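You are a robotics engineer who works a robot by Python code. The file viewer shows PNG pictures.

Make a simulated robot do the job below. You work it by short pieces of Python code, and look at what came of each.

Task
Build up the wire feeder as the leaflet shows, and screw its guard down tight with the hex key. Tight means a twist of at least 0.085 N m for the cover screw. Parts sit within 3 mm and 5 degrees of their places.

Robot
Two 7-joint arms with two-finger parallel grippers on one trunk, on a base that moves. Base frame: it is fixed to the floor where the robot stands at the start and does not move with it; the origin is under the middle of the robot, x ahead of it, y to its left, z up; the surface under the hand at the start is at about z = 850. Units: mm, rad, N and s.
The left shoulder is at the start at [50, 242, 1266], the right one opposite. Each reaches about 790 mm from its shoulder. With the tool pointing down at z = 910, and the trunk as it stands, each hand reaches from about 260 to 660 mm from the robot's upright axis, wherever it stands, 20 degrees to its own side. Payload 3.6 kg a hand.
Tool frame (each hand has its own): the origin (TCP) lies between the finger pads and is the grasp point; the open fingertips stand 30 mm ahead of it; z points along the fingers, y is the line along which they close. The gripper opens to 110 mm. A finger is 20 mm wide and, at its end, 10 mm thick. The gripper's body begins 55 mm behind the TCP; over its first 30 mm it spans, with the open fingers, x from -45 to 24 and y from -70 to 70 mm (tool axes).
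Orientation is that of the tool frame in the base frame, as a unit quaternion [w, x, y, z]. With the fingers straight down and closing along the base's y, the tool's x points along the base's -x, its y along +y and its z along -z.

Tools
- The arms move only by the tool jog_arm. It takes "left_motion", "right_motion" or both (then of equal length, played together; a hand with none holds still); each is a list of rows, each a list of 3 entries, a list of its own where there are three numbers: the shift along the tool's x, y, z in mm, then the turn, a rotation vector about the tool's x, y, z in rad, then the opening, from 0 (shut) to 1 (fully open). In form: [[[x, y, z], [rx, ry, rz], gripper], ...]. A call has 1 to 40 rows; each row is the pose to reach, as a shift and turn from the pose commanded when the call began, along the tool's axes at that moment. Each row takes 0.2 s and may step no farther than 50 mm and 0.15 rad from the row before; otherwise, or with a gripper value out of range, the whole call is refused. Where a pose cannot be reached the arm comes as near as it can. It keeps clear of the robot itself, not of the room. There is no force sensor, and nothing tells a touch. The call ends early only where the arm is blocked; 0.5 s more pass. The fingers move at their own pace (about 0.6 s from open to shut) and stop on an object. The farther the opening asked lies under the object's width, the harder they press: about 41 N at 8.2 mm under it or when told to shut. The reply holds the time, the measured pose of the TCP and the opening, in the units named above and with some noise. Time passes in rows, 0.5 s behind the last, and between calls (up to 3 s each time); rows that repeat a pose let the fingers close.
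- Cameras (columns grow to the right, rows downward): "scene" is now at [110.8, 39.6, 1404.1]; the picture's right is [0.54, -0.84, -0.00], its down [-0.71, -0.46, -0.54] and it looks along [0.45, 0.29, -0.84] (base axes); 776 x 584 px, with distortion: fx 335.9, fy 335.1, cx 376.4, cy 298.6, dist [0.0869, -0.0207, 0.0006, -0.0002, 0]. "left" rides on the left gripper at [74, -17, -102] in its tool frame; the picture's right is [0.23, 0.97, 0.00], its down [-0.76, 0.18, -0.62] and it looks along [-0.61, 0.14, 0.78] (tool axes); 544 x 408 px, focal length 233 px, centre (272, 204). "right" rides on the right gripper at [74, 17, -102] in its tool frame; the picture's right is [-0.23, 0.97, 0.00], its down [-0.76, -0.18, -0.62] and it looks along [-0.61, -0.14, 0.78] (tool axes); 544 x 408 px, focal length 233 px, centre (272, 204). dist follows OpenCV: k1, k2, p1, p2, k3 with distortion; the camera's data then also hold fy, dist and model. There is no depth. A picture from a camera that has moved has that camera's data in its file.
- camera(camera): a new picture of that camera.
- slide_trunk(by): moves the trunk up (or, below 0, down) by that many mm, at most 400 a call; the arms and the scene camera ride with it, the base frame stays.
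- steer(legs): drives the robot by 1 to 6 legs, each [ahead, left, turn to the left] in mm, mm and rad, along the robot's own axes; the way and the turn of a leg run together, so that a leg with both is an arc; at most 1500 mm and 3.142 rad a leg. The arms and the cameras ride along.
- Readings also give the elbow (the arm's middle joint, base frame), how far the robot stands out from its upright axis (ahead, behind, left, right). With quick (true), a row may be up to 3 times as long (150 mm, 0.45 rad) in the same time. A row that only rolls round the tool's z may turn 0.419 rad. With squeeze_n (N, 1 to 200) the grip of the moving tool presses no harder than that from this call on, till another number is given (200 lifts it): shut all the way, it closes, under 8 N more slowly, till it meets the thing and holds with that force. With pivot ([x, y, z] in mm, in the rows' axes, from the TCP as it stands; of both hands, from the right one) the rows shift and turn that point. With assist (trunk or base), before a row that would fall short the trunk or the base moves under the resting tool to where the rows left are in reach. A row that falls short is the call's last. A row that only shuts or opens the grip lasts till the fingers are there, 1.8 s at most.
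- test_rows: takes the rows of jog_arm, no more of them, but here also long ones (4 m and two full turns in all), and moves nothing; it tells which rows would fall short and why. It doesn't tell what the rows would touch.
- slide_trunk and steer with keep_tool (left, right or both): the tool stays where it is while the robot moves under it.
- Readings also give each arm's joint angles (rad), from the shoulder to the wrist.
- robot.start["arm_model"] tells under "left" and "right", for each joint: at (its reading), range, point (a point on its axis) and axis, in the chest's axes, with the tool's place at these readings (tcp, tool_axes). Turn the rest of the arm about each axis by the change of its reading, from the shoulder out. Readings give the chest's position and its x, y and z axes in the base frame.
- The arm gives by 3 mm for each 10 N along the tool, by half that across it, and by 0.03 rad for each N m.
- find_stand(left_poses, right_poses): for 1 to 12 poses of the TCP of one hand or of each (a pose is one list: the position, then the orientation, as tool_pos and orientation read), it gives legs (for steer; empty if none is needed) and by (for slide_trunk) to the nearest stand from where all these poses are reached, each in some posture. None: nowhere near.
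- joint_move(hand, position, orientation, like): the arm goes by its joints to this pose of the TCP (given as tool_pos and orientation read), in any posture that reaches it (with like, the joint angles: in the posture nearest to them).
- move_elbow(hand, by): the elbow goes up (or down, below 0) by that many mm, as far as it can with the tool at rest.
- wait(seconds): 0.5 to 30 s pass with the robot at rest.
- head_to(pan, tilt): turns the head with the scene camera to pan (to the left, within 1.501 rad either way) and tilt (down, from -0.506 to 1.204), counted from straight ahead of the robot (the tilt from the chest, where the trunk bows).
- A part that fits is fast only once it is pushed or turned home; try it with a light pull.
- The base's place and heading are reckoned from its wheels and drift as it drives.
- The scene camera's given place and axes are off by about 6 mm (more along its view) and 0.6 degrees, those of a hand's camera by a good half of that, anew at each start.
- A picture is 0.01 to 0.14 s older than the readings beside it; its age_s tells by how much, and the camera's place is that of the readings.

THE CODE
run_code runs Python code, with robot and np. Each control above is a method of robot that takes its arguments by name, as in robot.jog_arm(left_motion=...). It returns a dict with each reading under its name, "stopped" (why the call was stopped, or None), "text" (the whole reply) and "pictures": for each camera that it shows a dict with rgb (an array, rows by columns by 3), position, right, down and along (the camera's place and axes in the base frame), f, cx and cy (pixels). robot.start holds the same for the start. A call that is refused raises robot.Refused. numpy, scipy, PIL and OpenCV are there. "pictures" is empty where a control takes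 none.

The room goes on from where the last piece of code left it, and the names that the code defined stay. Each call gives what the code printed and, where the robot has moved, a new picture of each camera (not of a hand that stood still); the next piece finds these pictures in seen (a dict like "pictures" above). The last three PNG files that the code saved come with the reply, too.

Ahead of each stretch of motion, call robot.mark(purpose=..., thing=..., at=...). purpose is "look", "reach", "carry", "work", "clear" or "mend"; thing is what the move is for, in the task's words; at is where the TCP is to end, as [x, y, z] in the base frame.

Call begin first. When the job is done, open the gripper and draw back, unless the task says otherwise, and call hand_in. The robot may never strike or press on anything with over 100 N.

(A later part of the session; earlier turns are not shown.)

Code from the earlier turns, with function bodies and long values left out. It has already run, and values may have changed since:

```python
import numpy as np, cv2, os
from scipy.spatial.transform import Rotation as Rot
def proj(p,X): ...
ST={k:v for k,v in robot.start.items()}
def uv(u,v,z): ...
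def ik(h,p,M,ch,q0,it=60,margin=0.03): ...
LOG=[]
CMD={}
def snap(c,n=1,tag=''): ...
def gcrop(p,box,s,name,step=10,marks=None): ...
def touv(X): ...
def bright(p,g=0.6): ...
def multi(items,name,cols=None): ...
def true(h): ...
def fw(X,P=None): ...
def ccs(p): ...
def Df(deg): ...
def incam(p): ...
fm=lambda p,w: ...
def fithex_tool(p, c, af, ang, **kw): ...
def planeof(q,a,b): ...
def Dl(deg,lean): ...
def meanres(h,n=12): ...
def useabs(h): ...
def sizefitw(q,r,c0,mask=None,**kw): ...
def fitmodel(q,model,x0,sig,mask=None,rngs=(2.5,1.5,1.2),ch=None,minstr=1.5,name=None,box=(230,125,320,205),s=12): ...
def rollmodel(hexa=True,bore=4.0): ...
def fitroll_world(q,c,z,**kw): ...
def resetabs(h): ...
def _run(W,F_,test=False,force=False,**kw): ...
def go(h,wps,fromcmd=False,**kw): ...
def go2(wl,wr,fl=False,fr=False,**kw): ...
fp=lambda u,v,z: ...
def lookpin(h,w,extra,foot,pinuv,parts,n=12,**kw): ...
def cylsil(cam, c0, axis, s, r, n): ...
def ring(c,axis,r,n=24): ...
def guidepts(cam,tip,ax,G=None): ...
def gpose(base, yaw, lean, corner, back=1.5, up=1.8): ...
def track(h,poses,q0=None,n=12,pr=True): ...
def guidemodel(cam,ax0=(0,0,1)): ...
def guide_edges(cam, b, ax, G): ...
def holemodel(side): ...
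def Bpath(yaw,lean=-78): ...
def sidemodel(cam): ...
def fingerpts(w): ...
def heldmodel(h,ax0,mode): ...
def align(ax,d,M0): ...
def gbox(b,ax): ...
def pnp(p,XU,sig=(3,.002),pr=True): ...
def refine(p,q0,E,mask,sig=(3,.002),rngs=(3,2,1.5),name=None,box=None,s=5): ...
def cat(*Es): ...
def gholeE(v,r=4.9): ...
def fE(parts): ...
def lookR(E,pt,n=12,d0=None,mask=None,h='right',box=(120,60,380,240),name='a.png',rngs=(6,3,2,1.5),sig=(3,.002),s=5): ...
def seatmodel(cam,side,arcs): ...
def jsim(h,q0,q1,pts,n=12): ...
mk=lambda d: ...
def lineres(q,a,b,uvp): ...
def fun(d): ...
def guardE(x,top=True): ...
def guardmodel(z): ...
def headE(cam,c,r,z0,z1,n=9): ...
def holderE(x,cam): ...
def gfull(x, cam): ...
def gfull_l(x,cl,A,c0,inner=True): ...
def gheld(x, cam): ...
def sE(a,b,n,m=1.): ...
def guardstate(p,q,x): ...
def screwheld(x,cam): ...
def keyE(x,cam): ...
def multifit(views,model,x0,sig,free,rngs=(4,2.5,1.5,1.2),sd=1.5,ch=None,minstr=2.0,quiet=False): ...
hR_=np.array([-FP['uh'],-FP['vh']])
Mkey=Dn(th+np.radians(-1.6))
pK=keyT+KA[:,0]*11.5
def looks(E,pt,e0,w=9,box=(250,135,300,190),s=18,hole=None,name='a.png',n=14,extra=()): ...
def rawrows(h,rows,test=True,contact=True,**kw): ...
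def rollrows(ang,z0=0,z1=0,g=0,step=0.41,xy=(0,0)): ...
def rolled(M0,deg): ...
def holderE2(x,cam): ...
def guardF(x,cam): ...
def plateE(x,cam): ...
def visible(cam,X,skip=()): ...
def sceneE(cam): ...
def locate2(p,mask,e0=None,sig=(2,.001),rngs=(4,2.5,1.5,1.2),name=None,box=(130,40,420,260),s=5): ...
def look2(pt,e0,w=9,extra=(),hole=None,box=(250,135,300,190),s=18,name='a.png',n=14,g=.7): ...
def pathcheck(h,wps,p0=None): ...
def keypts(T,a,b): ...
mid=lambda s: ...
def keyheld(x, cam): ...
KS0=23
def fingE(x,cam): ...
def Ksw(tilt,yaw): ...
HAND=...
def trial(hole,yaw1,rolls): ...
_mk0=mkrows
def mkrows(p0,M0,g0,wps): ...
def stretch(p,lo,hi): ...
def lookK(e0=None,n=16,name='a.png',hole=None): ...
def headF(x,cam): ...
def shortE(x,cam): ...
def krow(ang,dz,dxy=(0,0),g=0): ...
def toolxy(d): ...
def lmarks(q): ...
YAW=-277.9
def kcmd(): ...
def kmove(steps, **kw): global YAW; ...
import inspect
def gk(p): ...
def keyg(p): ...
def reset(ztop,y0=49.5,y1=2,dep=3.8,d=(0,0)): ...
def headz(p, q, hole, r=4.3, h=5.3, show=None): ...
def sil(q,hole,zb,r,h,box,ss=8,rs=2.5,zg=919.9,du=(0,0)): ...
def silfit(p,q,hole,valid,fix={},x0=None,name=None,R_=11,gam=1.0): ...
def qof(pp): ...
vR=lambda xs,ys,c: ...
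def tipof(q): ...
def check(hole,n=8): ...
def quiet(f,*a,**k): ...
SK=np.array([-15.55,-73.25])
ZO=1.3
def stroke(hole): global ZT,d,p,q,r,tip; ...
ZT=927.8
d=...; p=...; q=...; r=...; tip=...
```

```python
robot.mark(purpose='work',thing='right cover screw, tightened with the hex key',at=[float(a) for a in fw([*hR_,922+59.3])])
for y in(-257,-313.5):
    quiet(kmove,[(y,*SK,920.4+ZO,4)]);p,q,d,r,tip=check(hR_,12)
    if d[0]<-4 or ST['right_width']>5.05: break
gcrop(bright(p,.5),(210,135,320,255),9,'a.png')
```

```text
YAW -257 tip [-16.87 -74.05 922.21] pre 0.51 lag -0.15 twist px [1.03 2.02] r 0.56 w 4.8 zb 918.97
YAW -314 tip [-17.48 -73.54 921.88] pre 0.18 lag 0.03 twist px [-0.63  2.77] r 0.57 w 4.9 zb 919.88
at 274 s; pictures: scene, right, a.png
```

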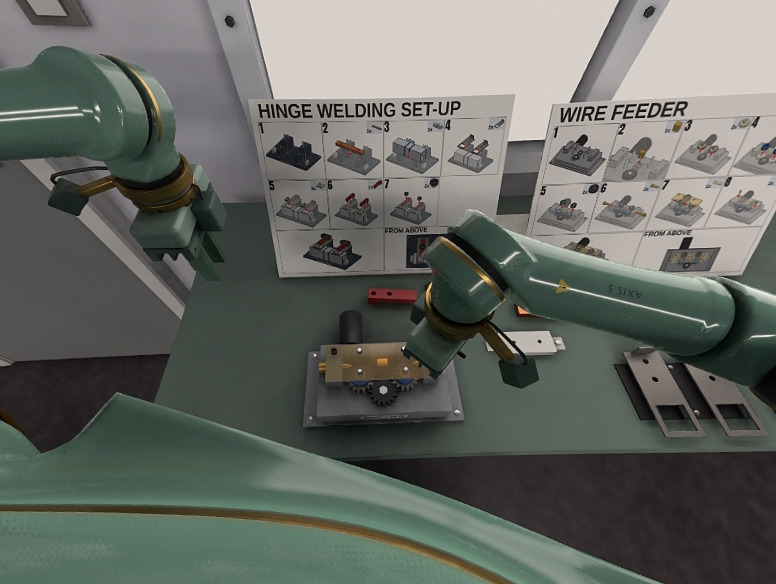

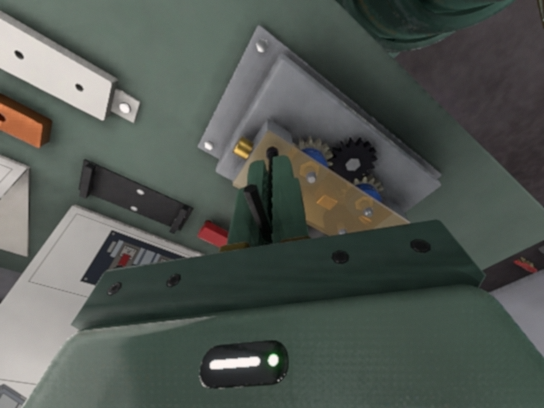

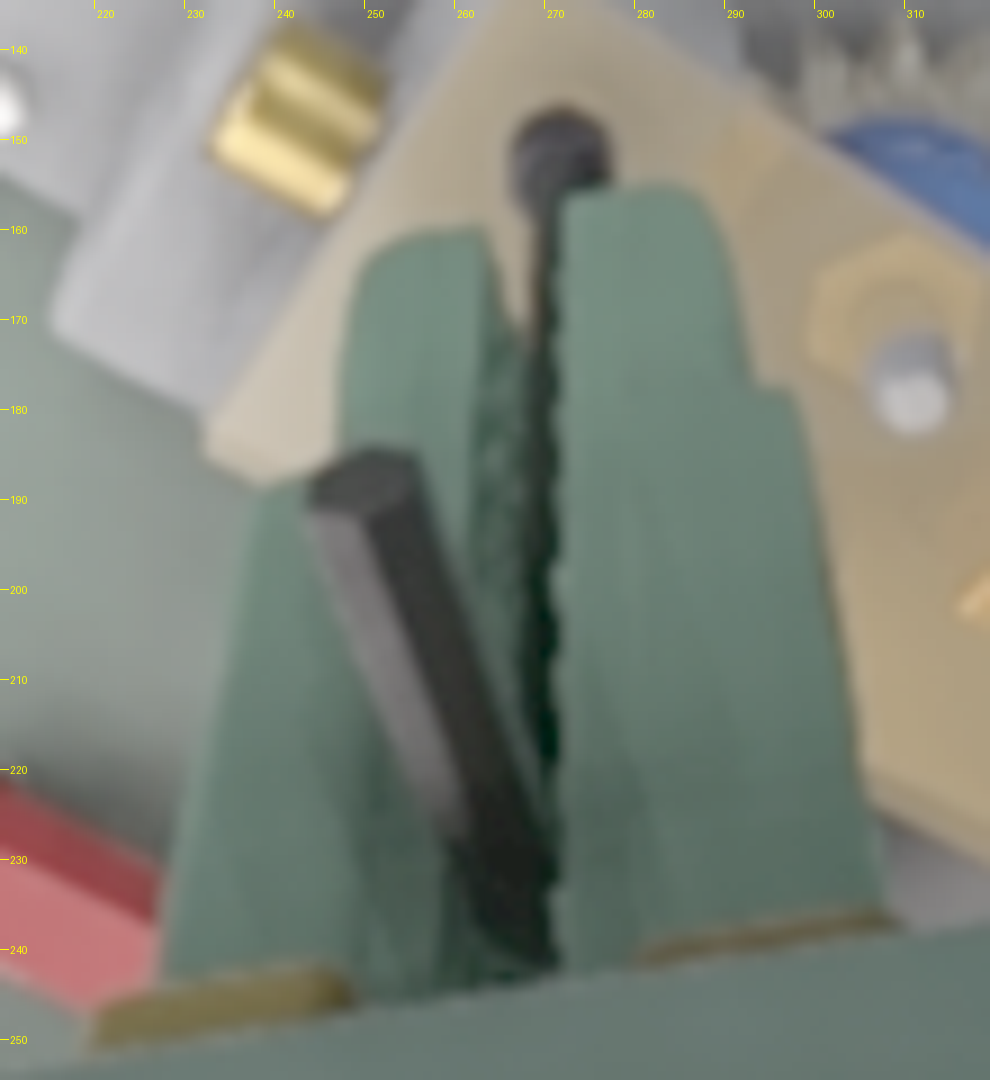

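```python
SK=SK+[-.3,.5];ZT=926.0
robot.mark(purpose='work',thing='right cover screw, tightened with the hex key',at=[float(a) for a in fw([*hR_,922+59.3])])
quiet(reset,ZT+ZO,y0=-131,y1=-165,dep=5.8);p,q,d,r,tip=check(hR_,12)
while d[0]>-4 and ST['right_width']<5.05 and YAW>-290:
    quiet(kmove,[(YAW-29,*SK,920.2+ZO,2)]);p,q,d,r,tip=check(hR_,12)
    if r>.7: break
gcrop(bright(p,.5),(210,135,320,255),9,'a.png')
```

```text
YAW -165 tip [-15.99 -73.12 924.03] pre 2.53 lag 0.59 twist px [-0.5 -0.4] r 0.47 w 4.9 zb 919.42
YAW -194 tip [-16.12 -73.75 924.12] pre 2.62 lag 1.04 twist px [-2.25  0.36] r 0.48 w 4.9 zb 919.50
YAW -223 tip [-16.42 -74.19 923.83] pre 2.33 lag 1.15 twist px [-2.15  3.83] r 0.60 w 4.9 zb 919.37
YAW -252 tip [-17.17 -74.45 923.64] pre 2.14 lag 1.17 twist px [-27.32   8.93] r 0.78 w 5.0 zb 919.18
at 281 s; pictures: scene, right, a.png
```

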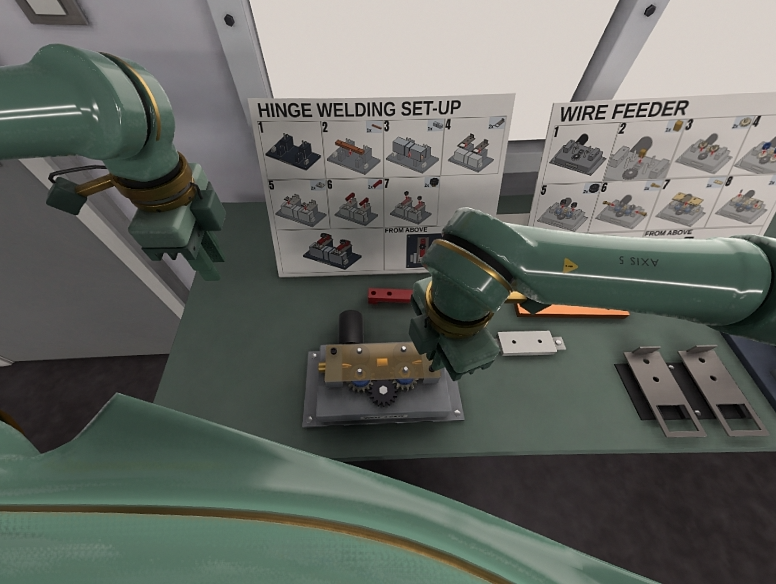

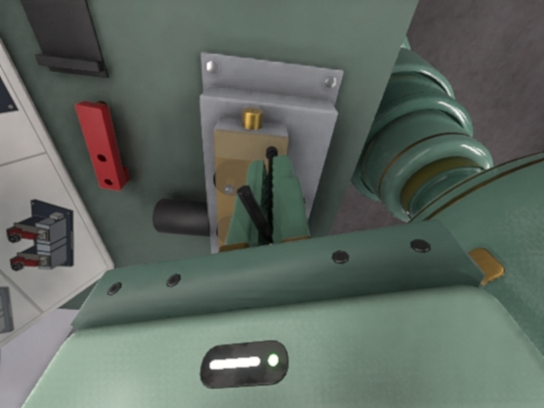

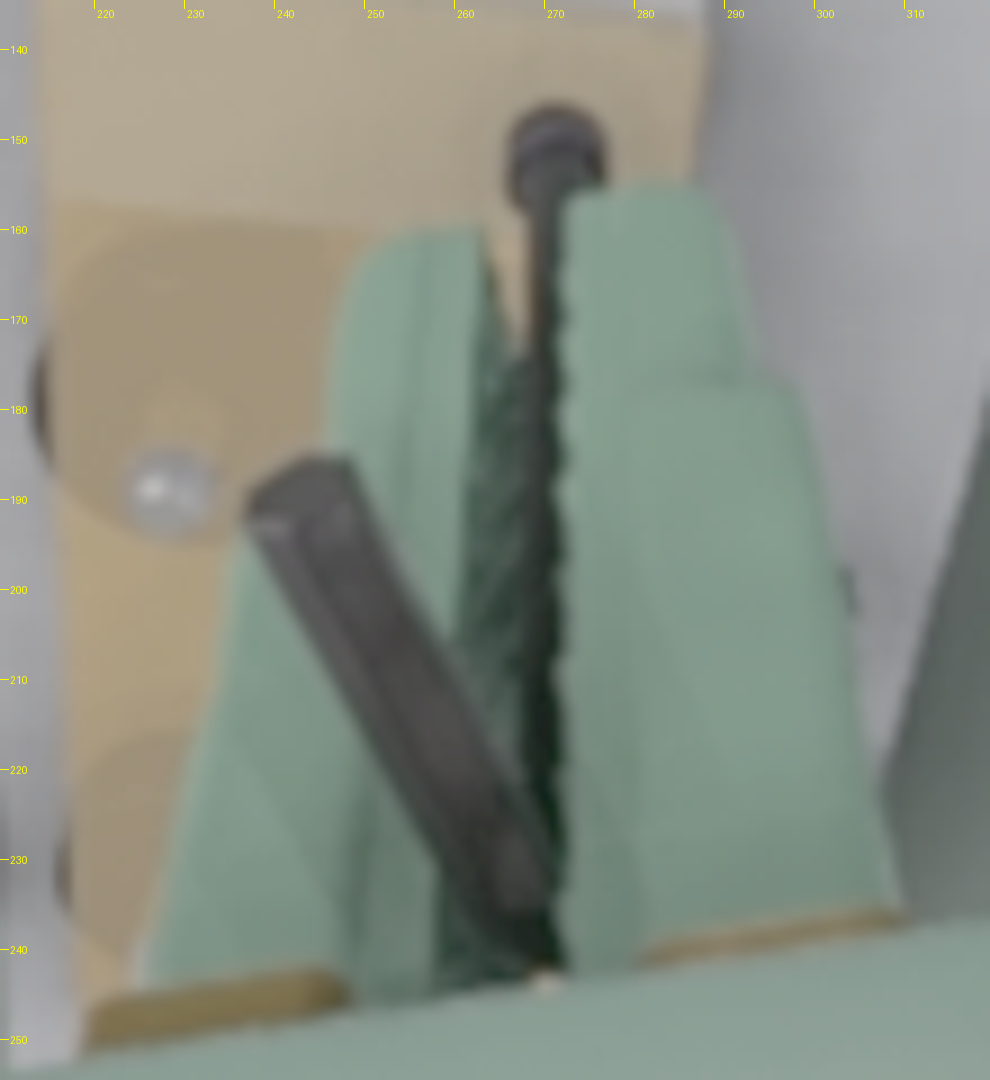

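```python
pTR=p
robot.mark(purpose='clear',thing='hex key out of the right cover screw',at=[float(a) for a in fw([*hR_,940+59.3])])
quiet(kmove,[(YAW+5.5,*SK,923.0+ZO,2),(YAW+6,*SK,929+ZO,2),(YAW+6,*SK,940+ZO,2)])
p,q,d,r,tip=check(hR_,20)
gcrop(bright(p,.5),(220,120,320,255),8,'a.png')
print(HAND);print(ST['right_joint angles'],ST['left_joint angles'])
```

```text
YAW -246 tip [-16.05 -73.16 942.37] pre 1.07 lag 0.04 twist px [3.76 7.33] r 0.71 w 4.5 zb 918.99
{'L': (array([ 378.91,  582.19, 1041.89]), array([[-0.22,  0.98,  0.  ],
       [ 0.98,  0.22, -0.  ],
       [-0.  ,  0.  , -1.  ]])), 'R': (array([ 389.67,  538.84, 1015.56]), array([[ 0.98, -0.  , -0.22],
       [ 0.22,  0.01,  0.98],
       [ 0.  , -1.  ,  0.01]])), 'Rcmd': (array([ 389.28,  538.11, 1013.68]), array([[ 0.98,  0.  , -0.22],
       [ 0.22,  0.  ,  0.98],
       [ 0.  , -1.  ,  0.  ]])), 'Rabs': (array([ 389.59,  535.42, 1011.56]), array([[ 0.98,  0.01, -0.22],
       [ 0.22, -0.  ,  0.98],
       [ 0.01, -1.  , -0.  ]])), 'Labs': (array([ 380.23,  583.48, 1041.81]), array([[-0.21,  0.98, -0.  ],
       [ 0.98,  0.21,  0.01],
       [ 0.01, -0.  , -1.  ]])), 'qR': array([ 0.85, -0.24, -1.19,  0.94, -1.15,  0.99, -0.37])}
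[1.433, 0.274, -1.585, 2.063, -2.45, 1.957, 1.955] [1.536, 1.351, -1.529, 2.3, 2.082, -1.852, 0.305]
at 282 s; pictures: scene, right, a.png
```

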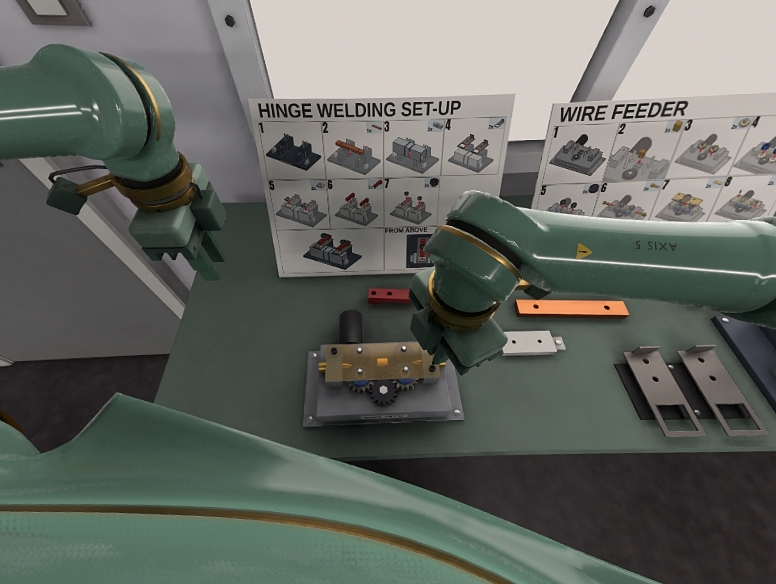

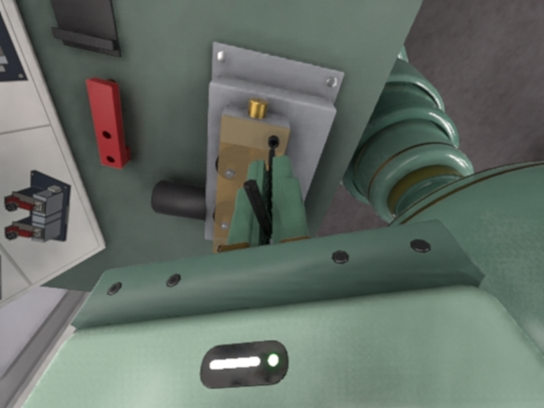

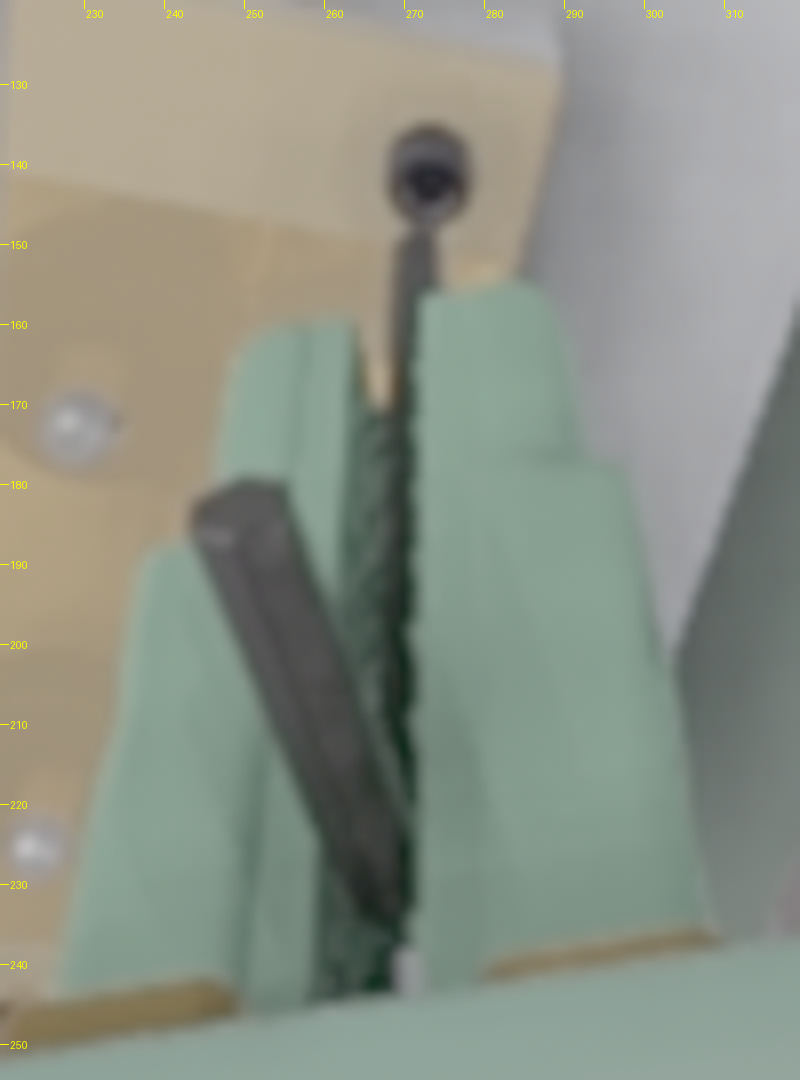

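```python
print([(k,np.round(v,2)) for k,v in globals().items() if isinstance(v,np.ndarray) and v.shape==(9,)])
print(KS0);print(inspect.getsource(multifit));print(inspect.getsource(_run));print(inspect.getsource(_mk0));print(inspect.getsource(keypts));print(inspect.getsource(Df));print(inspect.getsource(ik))
print(Mkey,pK,touv(pK))
pk=snap('right',30);print(ST['right_width'])
multi([(bright(LOG[142],.5),(230,135,300,255),8),(bright(pk,.5),(230,135,300,255),8)],'a.png')
```

```text
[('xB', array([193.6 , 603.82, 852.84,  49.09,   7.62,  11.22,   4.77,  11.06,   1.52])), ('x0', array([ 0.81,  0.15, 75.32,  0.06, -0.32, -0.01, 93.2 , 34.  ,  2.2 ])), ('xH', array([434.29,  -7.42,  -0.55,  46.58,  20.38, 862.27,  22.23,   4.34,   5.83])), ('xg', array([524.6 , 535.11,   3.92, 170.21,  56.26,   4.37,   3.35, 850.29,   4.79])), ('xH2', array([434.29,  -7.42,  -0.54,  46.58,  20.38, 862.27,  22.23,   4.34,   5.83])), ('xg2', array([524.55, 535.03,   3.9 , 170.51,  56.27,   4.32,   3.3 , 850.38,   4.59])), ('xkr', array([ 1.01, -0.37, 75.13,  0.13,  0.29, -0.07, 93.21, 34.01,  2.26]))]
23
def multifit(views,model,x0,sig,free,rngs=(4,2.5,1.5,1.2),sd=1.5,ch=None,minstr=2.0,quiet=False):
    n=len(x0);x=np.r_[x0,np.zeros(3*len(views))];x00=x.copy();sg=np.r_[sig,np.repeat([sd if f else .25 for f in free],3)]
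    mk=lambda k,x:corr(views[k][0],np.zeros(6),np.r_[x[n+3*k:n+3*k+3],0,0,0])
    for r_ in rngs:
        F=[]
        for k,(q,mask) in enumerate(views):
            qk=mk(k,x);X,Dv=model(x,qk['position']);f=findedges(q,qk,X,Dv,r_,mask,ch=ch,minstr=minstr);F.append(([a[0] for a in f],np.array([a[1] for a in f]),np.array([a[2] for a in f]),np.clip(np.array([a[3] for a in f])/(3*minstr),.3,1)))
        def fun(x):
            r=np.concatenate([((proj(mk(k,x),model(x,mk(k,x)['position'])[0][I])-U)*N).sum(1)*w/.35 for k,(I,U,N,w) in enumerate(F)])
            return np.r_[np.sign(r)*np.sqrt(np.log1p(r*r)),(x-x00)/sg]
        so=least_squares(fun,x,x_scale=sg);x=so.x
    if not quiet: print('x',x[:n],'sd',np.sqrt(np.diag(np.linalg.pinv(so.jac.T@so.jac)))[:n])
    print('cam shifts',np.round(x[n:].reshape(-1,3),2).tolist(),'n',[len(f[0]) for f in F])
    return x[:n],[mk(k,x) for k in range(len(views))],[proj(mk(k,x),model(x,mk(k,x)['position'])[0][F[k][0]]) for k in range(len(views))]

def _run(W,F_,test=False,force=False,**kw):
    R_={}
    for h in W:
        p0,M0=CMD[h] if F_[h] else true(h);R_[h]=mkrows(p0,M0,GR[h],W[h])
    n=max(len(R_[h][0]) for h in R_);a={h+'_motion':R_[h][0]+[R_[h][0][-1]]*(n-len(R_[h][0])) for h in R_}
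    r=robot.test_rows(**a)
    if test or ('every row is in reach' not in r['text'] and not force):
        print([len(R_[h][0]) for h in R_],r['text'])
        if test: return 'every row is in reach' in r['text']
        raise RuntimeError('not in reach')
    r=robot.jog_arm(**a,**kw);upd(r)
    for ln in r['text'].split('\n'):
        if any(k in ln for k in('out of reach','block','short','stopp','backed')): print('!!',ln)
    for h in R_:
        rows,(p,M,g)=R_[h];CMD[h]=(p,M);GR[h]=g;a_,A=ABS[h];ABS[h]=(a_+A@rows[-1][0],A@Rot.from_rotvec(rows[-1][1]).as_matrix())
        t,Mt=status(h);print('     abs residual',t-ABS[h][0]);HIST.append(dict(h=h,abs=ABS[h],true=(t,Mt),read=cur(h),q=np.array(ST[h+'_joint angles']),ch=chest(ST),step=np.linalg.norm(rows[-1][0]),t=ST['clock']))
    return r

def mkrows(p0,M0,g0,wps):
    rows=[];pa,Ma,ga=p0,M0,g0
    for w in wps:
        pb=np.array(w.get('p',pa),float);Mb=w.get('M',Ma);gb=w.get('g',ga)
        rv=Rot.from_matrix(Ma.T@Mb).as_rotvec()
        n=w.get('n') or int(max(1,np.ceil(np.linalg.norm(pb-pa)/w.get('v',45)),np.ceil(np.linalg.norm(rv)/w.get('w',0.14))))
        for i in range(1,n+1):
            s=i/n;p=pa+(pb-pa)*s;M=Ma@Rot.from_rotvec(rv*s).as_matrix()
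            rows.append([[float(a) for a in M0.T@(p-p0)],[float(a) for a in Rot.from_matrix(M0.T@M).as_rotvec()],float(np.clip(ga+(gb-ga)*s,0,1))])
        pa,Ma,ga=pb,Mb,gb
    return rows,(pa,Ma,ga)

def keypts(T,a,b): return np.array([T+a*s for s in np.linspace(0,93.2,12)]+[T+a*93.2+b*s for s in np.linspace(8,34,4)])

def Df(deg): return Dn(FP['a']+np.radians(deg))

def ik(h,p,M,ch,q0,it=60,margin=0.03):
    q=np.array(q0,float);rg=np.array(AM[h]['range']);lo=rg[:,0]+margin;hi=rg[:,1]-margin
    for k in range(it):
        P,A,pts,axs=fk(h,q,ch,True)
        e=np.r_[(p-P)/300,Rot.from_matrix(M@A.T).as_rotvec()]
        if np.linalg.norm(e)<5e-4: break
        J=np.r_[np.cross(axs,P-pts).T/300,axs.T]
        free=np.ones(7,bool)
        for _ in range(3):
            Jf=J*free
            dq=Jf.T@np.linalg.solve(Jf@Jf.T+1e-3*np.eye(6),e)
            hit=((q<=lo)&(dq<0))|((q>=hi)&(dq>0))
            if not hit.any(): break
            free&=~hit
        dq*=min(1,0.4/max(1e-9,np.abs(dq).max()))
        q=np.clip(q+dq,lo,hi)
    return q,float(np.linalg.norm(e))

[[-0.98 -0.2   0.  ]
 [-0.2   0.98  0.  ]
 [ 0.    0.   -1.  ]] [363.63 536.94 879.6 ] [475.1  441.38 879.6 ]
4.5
at 282 s; pictures: a.png
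```

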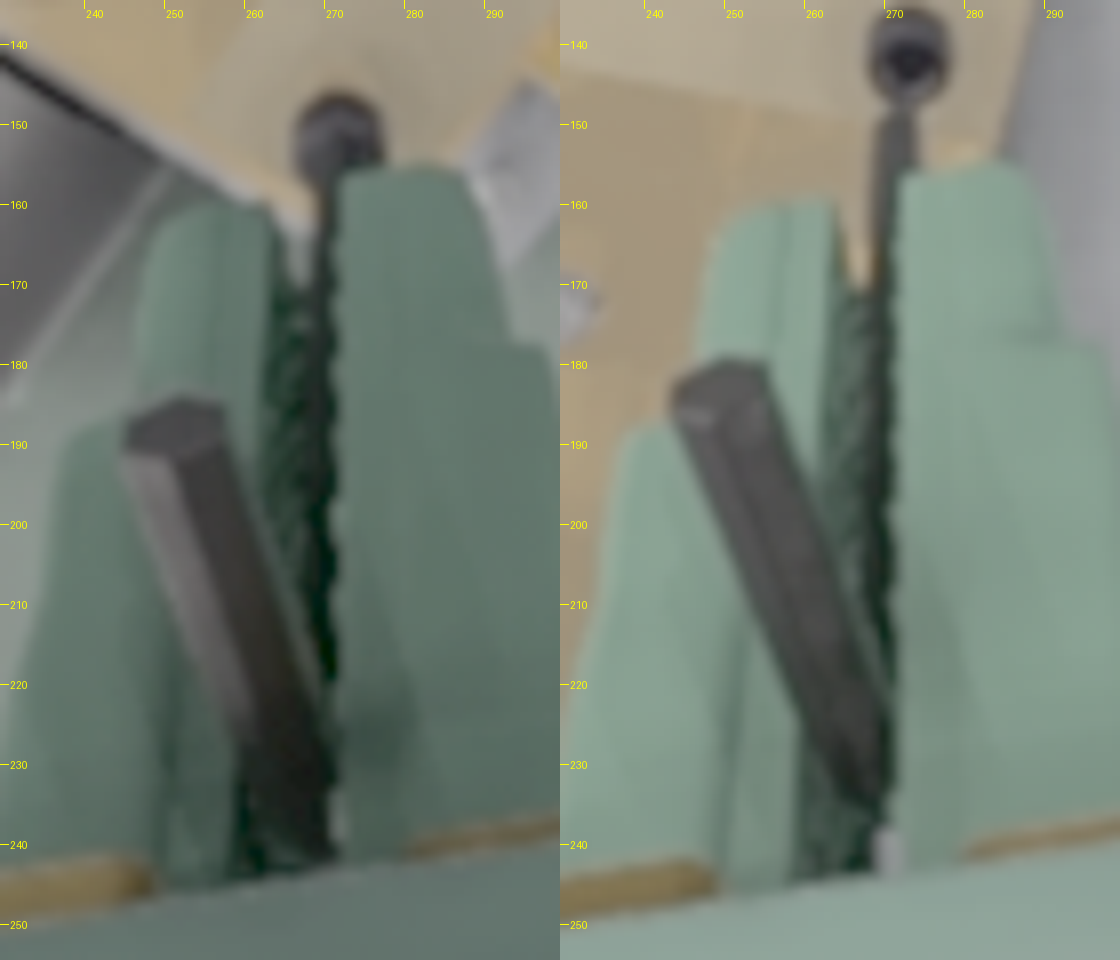

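```python
ktip=np.array([-1.2,0.1,62.4])
t,M=true('right');print(touv(t),touv(true('left')[0]),touv(HAND['L'][0]),touv(HAND['R'][0]))
pH,MH=HAND['Rcmd'];zR=MH[:,2]
print(np.degrees(Rot.from_matrix(Ksw(90,-180).T@MH).as_rotvec()),np.degrees(Rot.from_matrix(M.T@MH).as_rotvec()))
def geo(s): return M@Rot.from_rotvec(Rot.from_matrix(M.T@MH).as_rotvec()*s).as_matrix()
u0=touv(t)
wps=[dict(p=uv(u0[0]+2,u0[1]+8,u0[2]+14),M=geo(.07),n=2),dict(p=uv(452,255,1024),M=geo(.38),n=5),dict(p=uv(484,320,1022),M=geo(.72),n=5),dict(p=pH-62*zR+[0,0,1.5],M=geo(.95),n=4),dict(p=pH-42*zR+[0,0,.5],M=MH,n=2)]
pathcheck('right',wps,(t,M));track('right',[(w['p'],w['M']) for w in wps]);go('right',wps,test=True)
```

```text
[ 368.75  175.87 1002.75] [ 498.55  482.25 1042.55] [ 500.16  482.03 1041.89] [ 500.89  437.37 1015.56]
[ 0.08  0.05 -0.15] [ 78.66 -51.29 -50.69]
1 tcp [ 370.  180. 1010.] low [354. 162. 978.] leaflet gap 243 vmax 230
2 tcp [ 371.  184. 1017.] low [356. 167. 984.] leaflet gap 246 vmax 228
3 tcp [ 387.  198. 1018.] low [375. 184. 983.] leaflet gap 232 vmax 237
4 tcp [ 403.  212. 1020.] low [394. 200. 983.] leaflet gap 220 vmax 247
5 tcp [ 419.  227. 1021.] low [413. 217. 983.] leaflet gap 207 vmax 258
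6 tcp [ 436.  241. 1023.] low [432. 234. 984.] leaflet gap 196 vmax 274
7 tcp [ 452.  255. 1024.] low [451. 252. 984.] leaflet gap 184 vmax 290
8 tcp [ 458.  268. 1024.] low [460. 269. 984.] leaflet gap 179 vmax 305
9 tcp [ 465.  281. 1023.] low [468. 285. 984.] leaflet gap 167 vmax 319
10 tcp [ 471.  294. 1023.] low [477. 302. 984.] leaflet gap 154 vmax 332
11 tcp [ 478.  307. 1022.] low [485. 319. 985.] leaflet gap 137 vmax 345
12 tcp [ 484.  320. 1022.] low [478. 244. 985.] leaflet gap 121 vmax 358
13 tcp [ 488.  334. 1020.] low [488. 260. 978.] leaflet gap 107 vmax 371
14 tcp [ 492.  347. 1019.] low [498. 278. 970.] leaflet gap 95 vmax 383
15 tcp [ 496.  361. 1017.] low [508. 296. 964.] leaflet gap 83 vmax 395
16 tcp [ 500.  375. 1015.] low [518. 315. 958.] leaflet gap 71 vmax 407
17 tcp [ 500.  385. 1015.] low [521. 327. 956.] leaflet gap 68 vmax 416
18 tcp [ 500.  395. 1014.] low [475. 280. 954.] leaflet gap 65 vmax 425
  q [ 1.42  0.31 -1.52  2.12 -2.45  1.89  1.93] e 0.000 elbow [ 294. -117. 1184.] wrist [ 357.  164. 1205.]
  q [ 1.19  0.28 -1.34  1.92 -2.39  1.38  1.61] e 0.000 elbow [ 279. -102. 1124.] wrist [ 407.  153. 1178.]
  q [ 0.92  0.18 -1.2   1.65 -1.91  0.88  0.88] e 0.000 elbow [ 252.  -61. 1055.] wrist [ 446.  150. 1097.]
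  q [ 0.79 -0.07 -1.05  1.22 -1.44  1.02 -0.07] e 0.000 elbow [ 252.   22. 1029.] wrist [ 490.  185. 1028.]
  q [ 0.78 -0.16 -1.03  1.08 -1.38  1.1  -0.27] e 0.000 elbow [ 256.   48. 1032.] wrist [ 499.  205. 1014.]
[18] every row is in reach
at 282 s; pictures: scene
```

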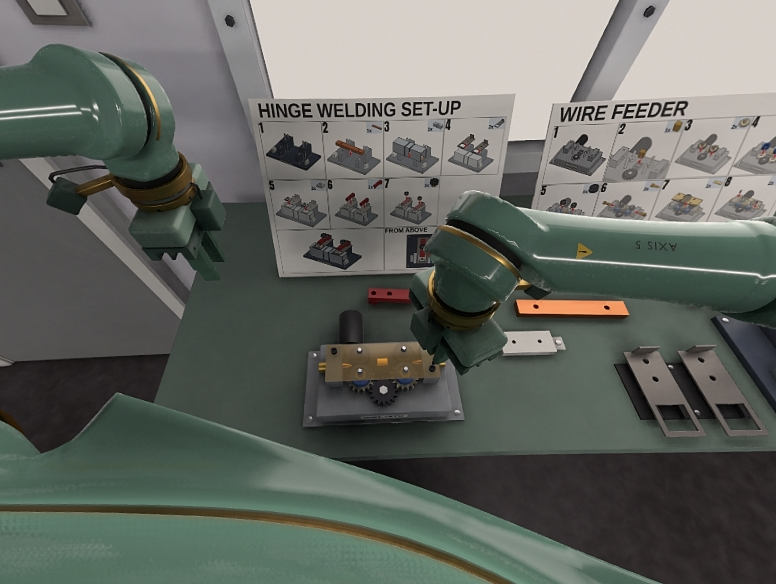

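```python
robot.mark(purpose='carry',thing='hex key, handed back to the left hand',at=[float(a) for a in pH])
go('right',wps)
pr=snap('right',16);pl=snap('left',16);ps=snap('scene',8)
tL,ML=true('left');tR,MR=true('right')
T=tR+MR@ktip;print('tip in left tool',ML.T@(T-tL),'axis',ML.T@MR[:,2],'short',ML.T@MR[:,0])
K=keypts(T,-MR[:,2],MR[:,0])
gcrop(bright(pl,.7),(180,110,370,260),6,'a.png',marks=proj(ccs(pl),K))
Lp=np.array([tL+ML@np.array([x,y,30]) for x in(-10,10) for y in(-11,11)])
gcrop(bright(pr,.7),(190,90,360,250),6,'b.png',marks=proj(ccs(pr),np.r_[K,Lp]))
```

```text
right true [ 400.72  495.91 1011.35] yaw 134.04 | off [ 2.29 -1.2  -2.77] deg [-0.33  0.35 -0.11] | read-true [ 1.38 -1.51  0.55] w 4.4 q [ 0.78 -0.15 -1.03  1.08 -1.38  1.1  -0.26] t 286.3
     abs residual [-0.25  0.45  4.45]
tip in left tool [-25.95   1.33  31.12] axis [ 1. -0.  0.] short [0.   1.   0.01]
at 286 s; pictures: scene, right, a.png, b.png
```

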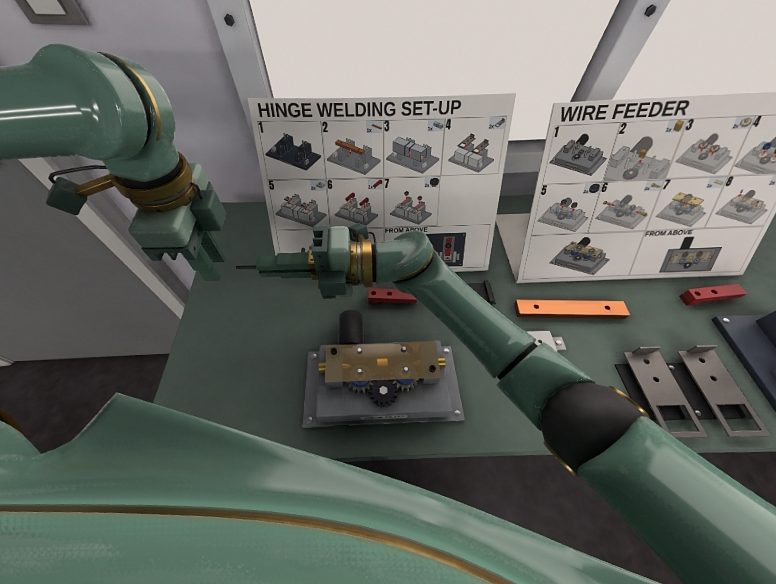

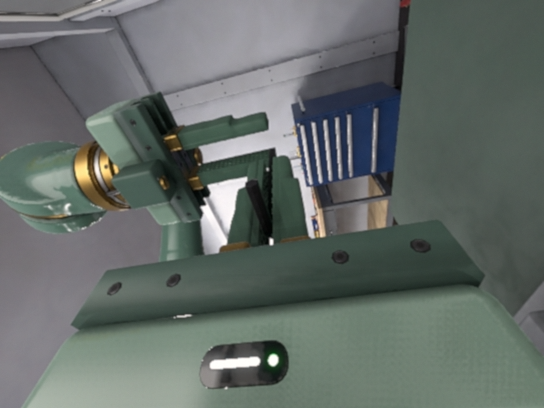

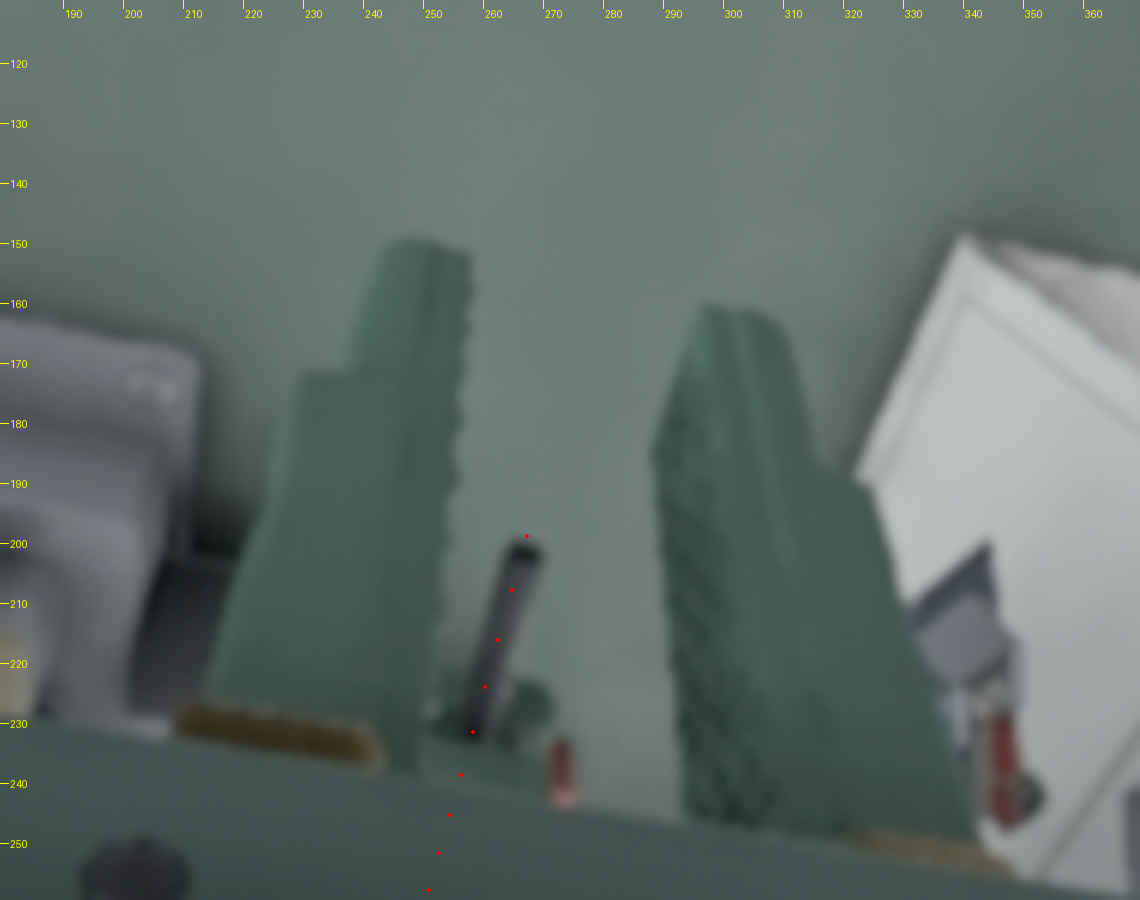

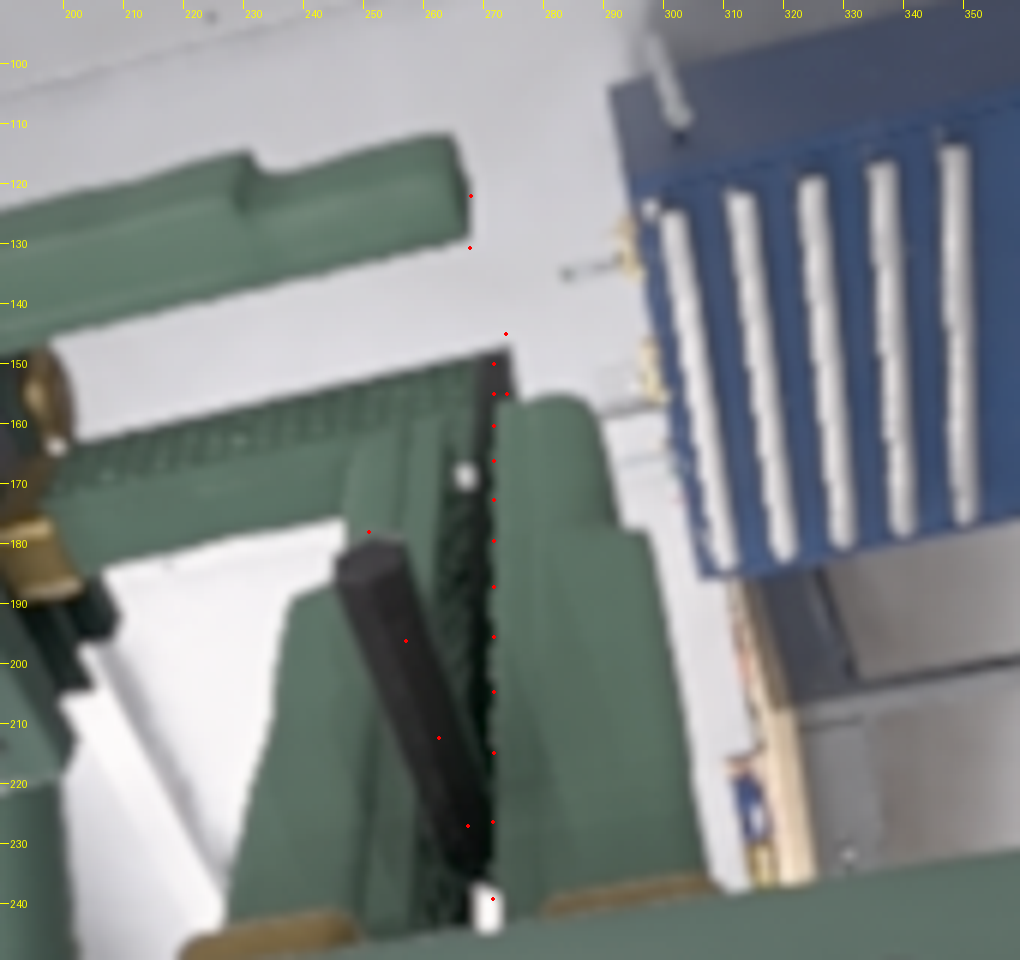

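```python
dv=ML@np.array([41.0,-0.9,-4.1]);dz=ML@np.array([0,-0.9,-4.1])
p0,M0=CMD['right']
go('right',[dict(p=p0+dz+(dv-dz)*.35,n=1),dict(p=p0+dz+(dv-dz)*.8,n=1),dict(p=p0+dv,n=1)],fromcmd=True)
pr=snap('right',16);pl=snap('left',16)
tL,ML=true('left');tR,MR=true('right')
T=tR+MR@ktip;print('tip in left tool',ML.T@(T-tL),'axis',ML.T@MR[:,2],'short',ML.T@MR[:,0])
K=keypts(T,-MR[:,2],MR[:,0])
gcrop(bright(pl,.7),(200,110,350,250),7,'a.png',marks=proj(ccs(pl),K))
Lp=np.array([tL+ML@np.array([x,y,30]) for x in(-10,10) for y in(-11,11)])
gcrop(bright(pr,.7),(200,90,340,230),7,'b.png',marks=proj(ccs(pr),np.r_[K,Lp]))
```

```text
right true [ 390.73  537.15 1013.57] yaw 146.90 | off [ 2.02  0.19 -4.62] deg [-0.44  0.34 -0.06] | read-true [0.97 0.05 0.33] w 4.4 q [ 0.79 -0.26 -1.05  0.99 -1.38  1.06 -0.27] t 287.4
     abs residual [-0.54  1.83  2.74]
tip in left tool [16.55  0.52 29.08] axis [ 1. -0.  0.] short [0.   1.   0.01]
at 287 s; pictures: scene, right, a.png, b.png
```

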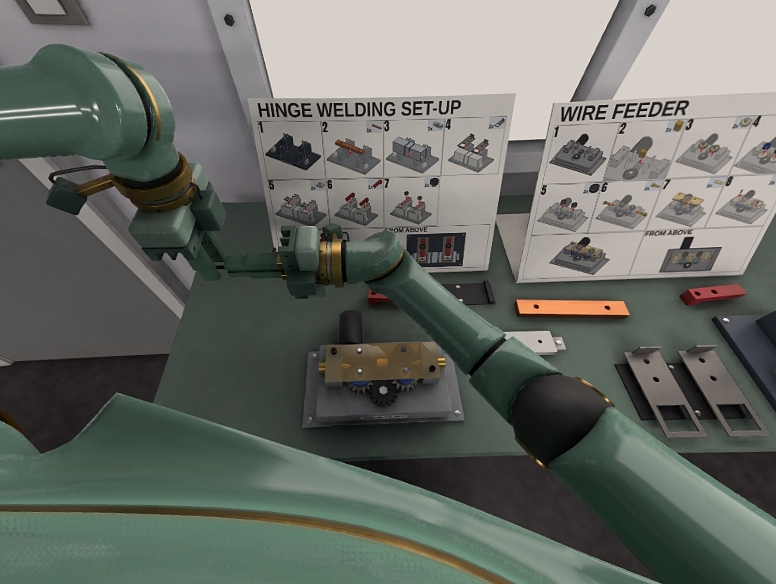

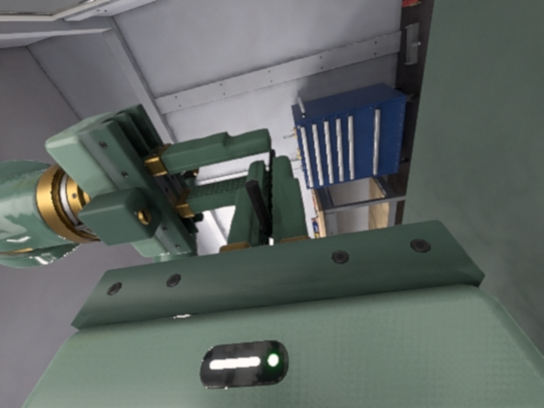

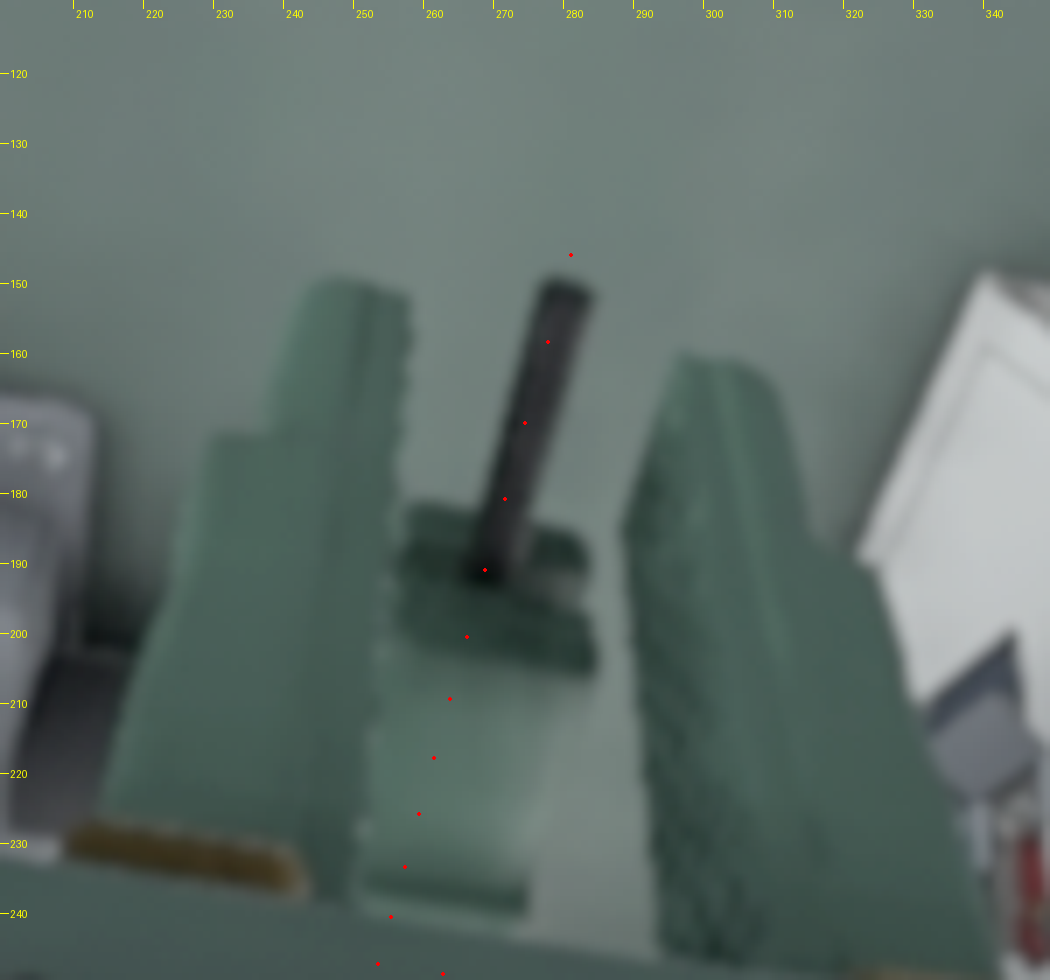

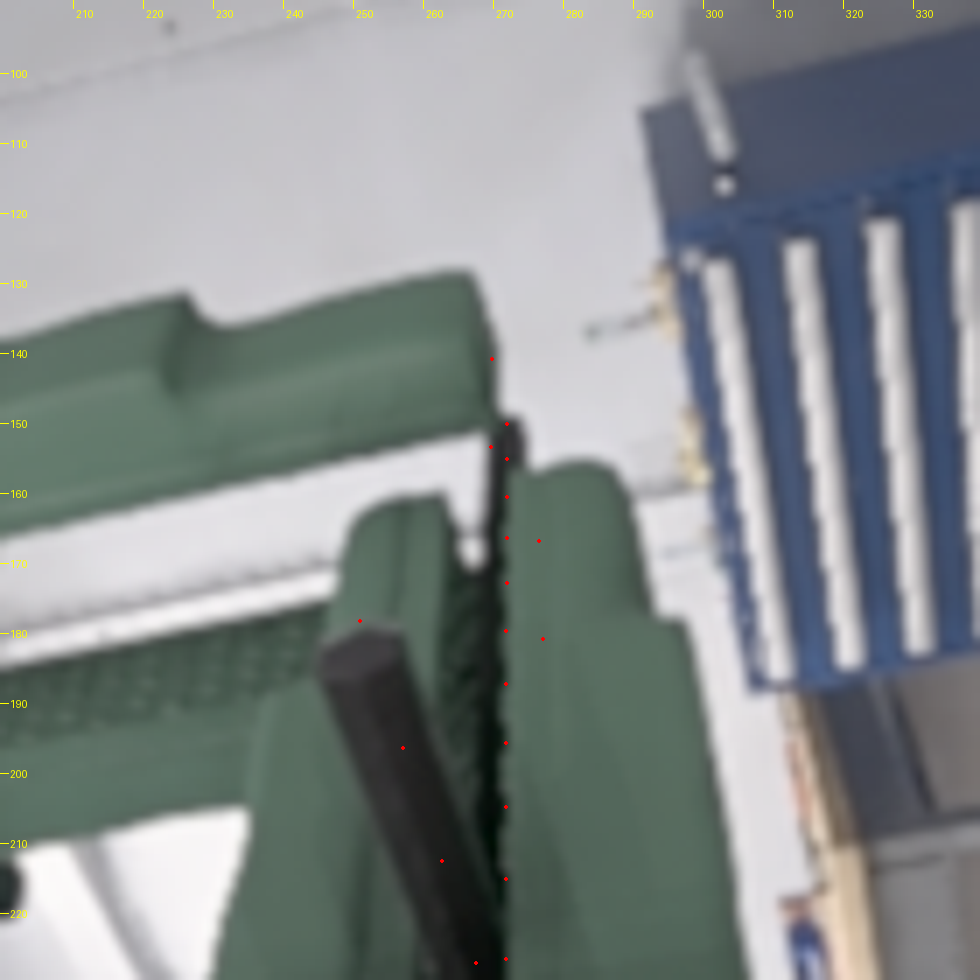

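```python
robot.mark(purpose='reach',thing='hex key',at=[float(a) for a in tL+ML@np.array([0,.6,2.2])])
rawrows('left',[[[0,.6,2.2],[0,0,0],.14],[[0,.6,2.2],[0,0,0],.05],[[0,.6,2.2],[0,0,0],0],[[0,.6,2.2],[0,0,0],0]],squeeze_n=25)
pr=snap('right',16);pl=snap('left',16)
tL,ML=true('left');tR,MR=true('right')
T=tR+MR@ktip;print('tip in left tool',ML.T@(T-tL),'axis',ML.T@MR[:,2],'short',ML.T@MR[:,0],ST['left_width'],ST['right_width'])
K=keypts(T,-MR[:,2],MR[:,0])
gcrop(bright(pl,.7),(200,110,350,250),7,'a.png',marks=proj(ccs(pl),K))
Lp=np.array([tL+ML@np.array([x,y,30]) for x in(-10,10) for y in(-2.2,2.2)])
gcrop(bright(pr,.7),(200,90,340,230),7,'b.png',marks=proj(ccs(pr),np.r_[K,Lp]))
```

```text
!! left joints allow a turn about the tool's z of: [3.316, -2.618]
left true [ 379.3   581.99 1039.76] yaw -77.53 | off [-0.49  1.68 -1.04] deg [-0.21  0.15 -0.15] | read-true [ 1.9   0.91 -0.16] w 4.5 q [ 1.53  1.35 -1.53  2.29  2.08 -1.85  0.29] t 289.7
tip in left tool [16.37  0.25 27.02] axis [ 1. -0.  0.] short [0. 1. 0.] 4.5 4.4
at 290 s; pictures: scene, left, a.png, b.png
```

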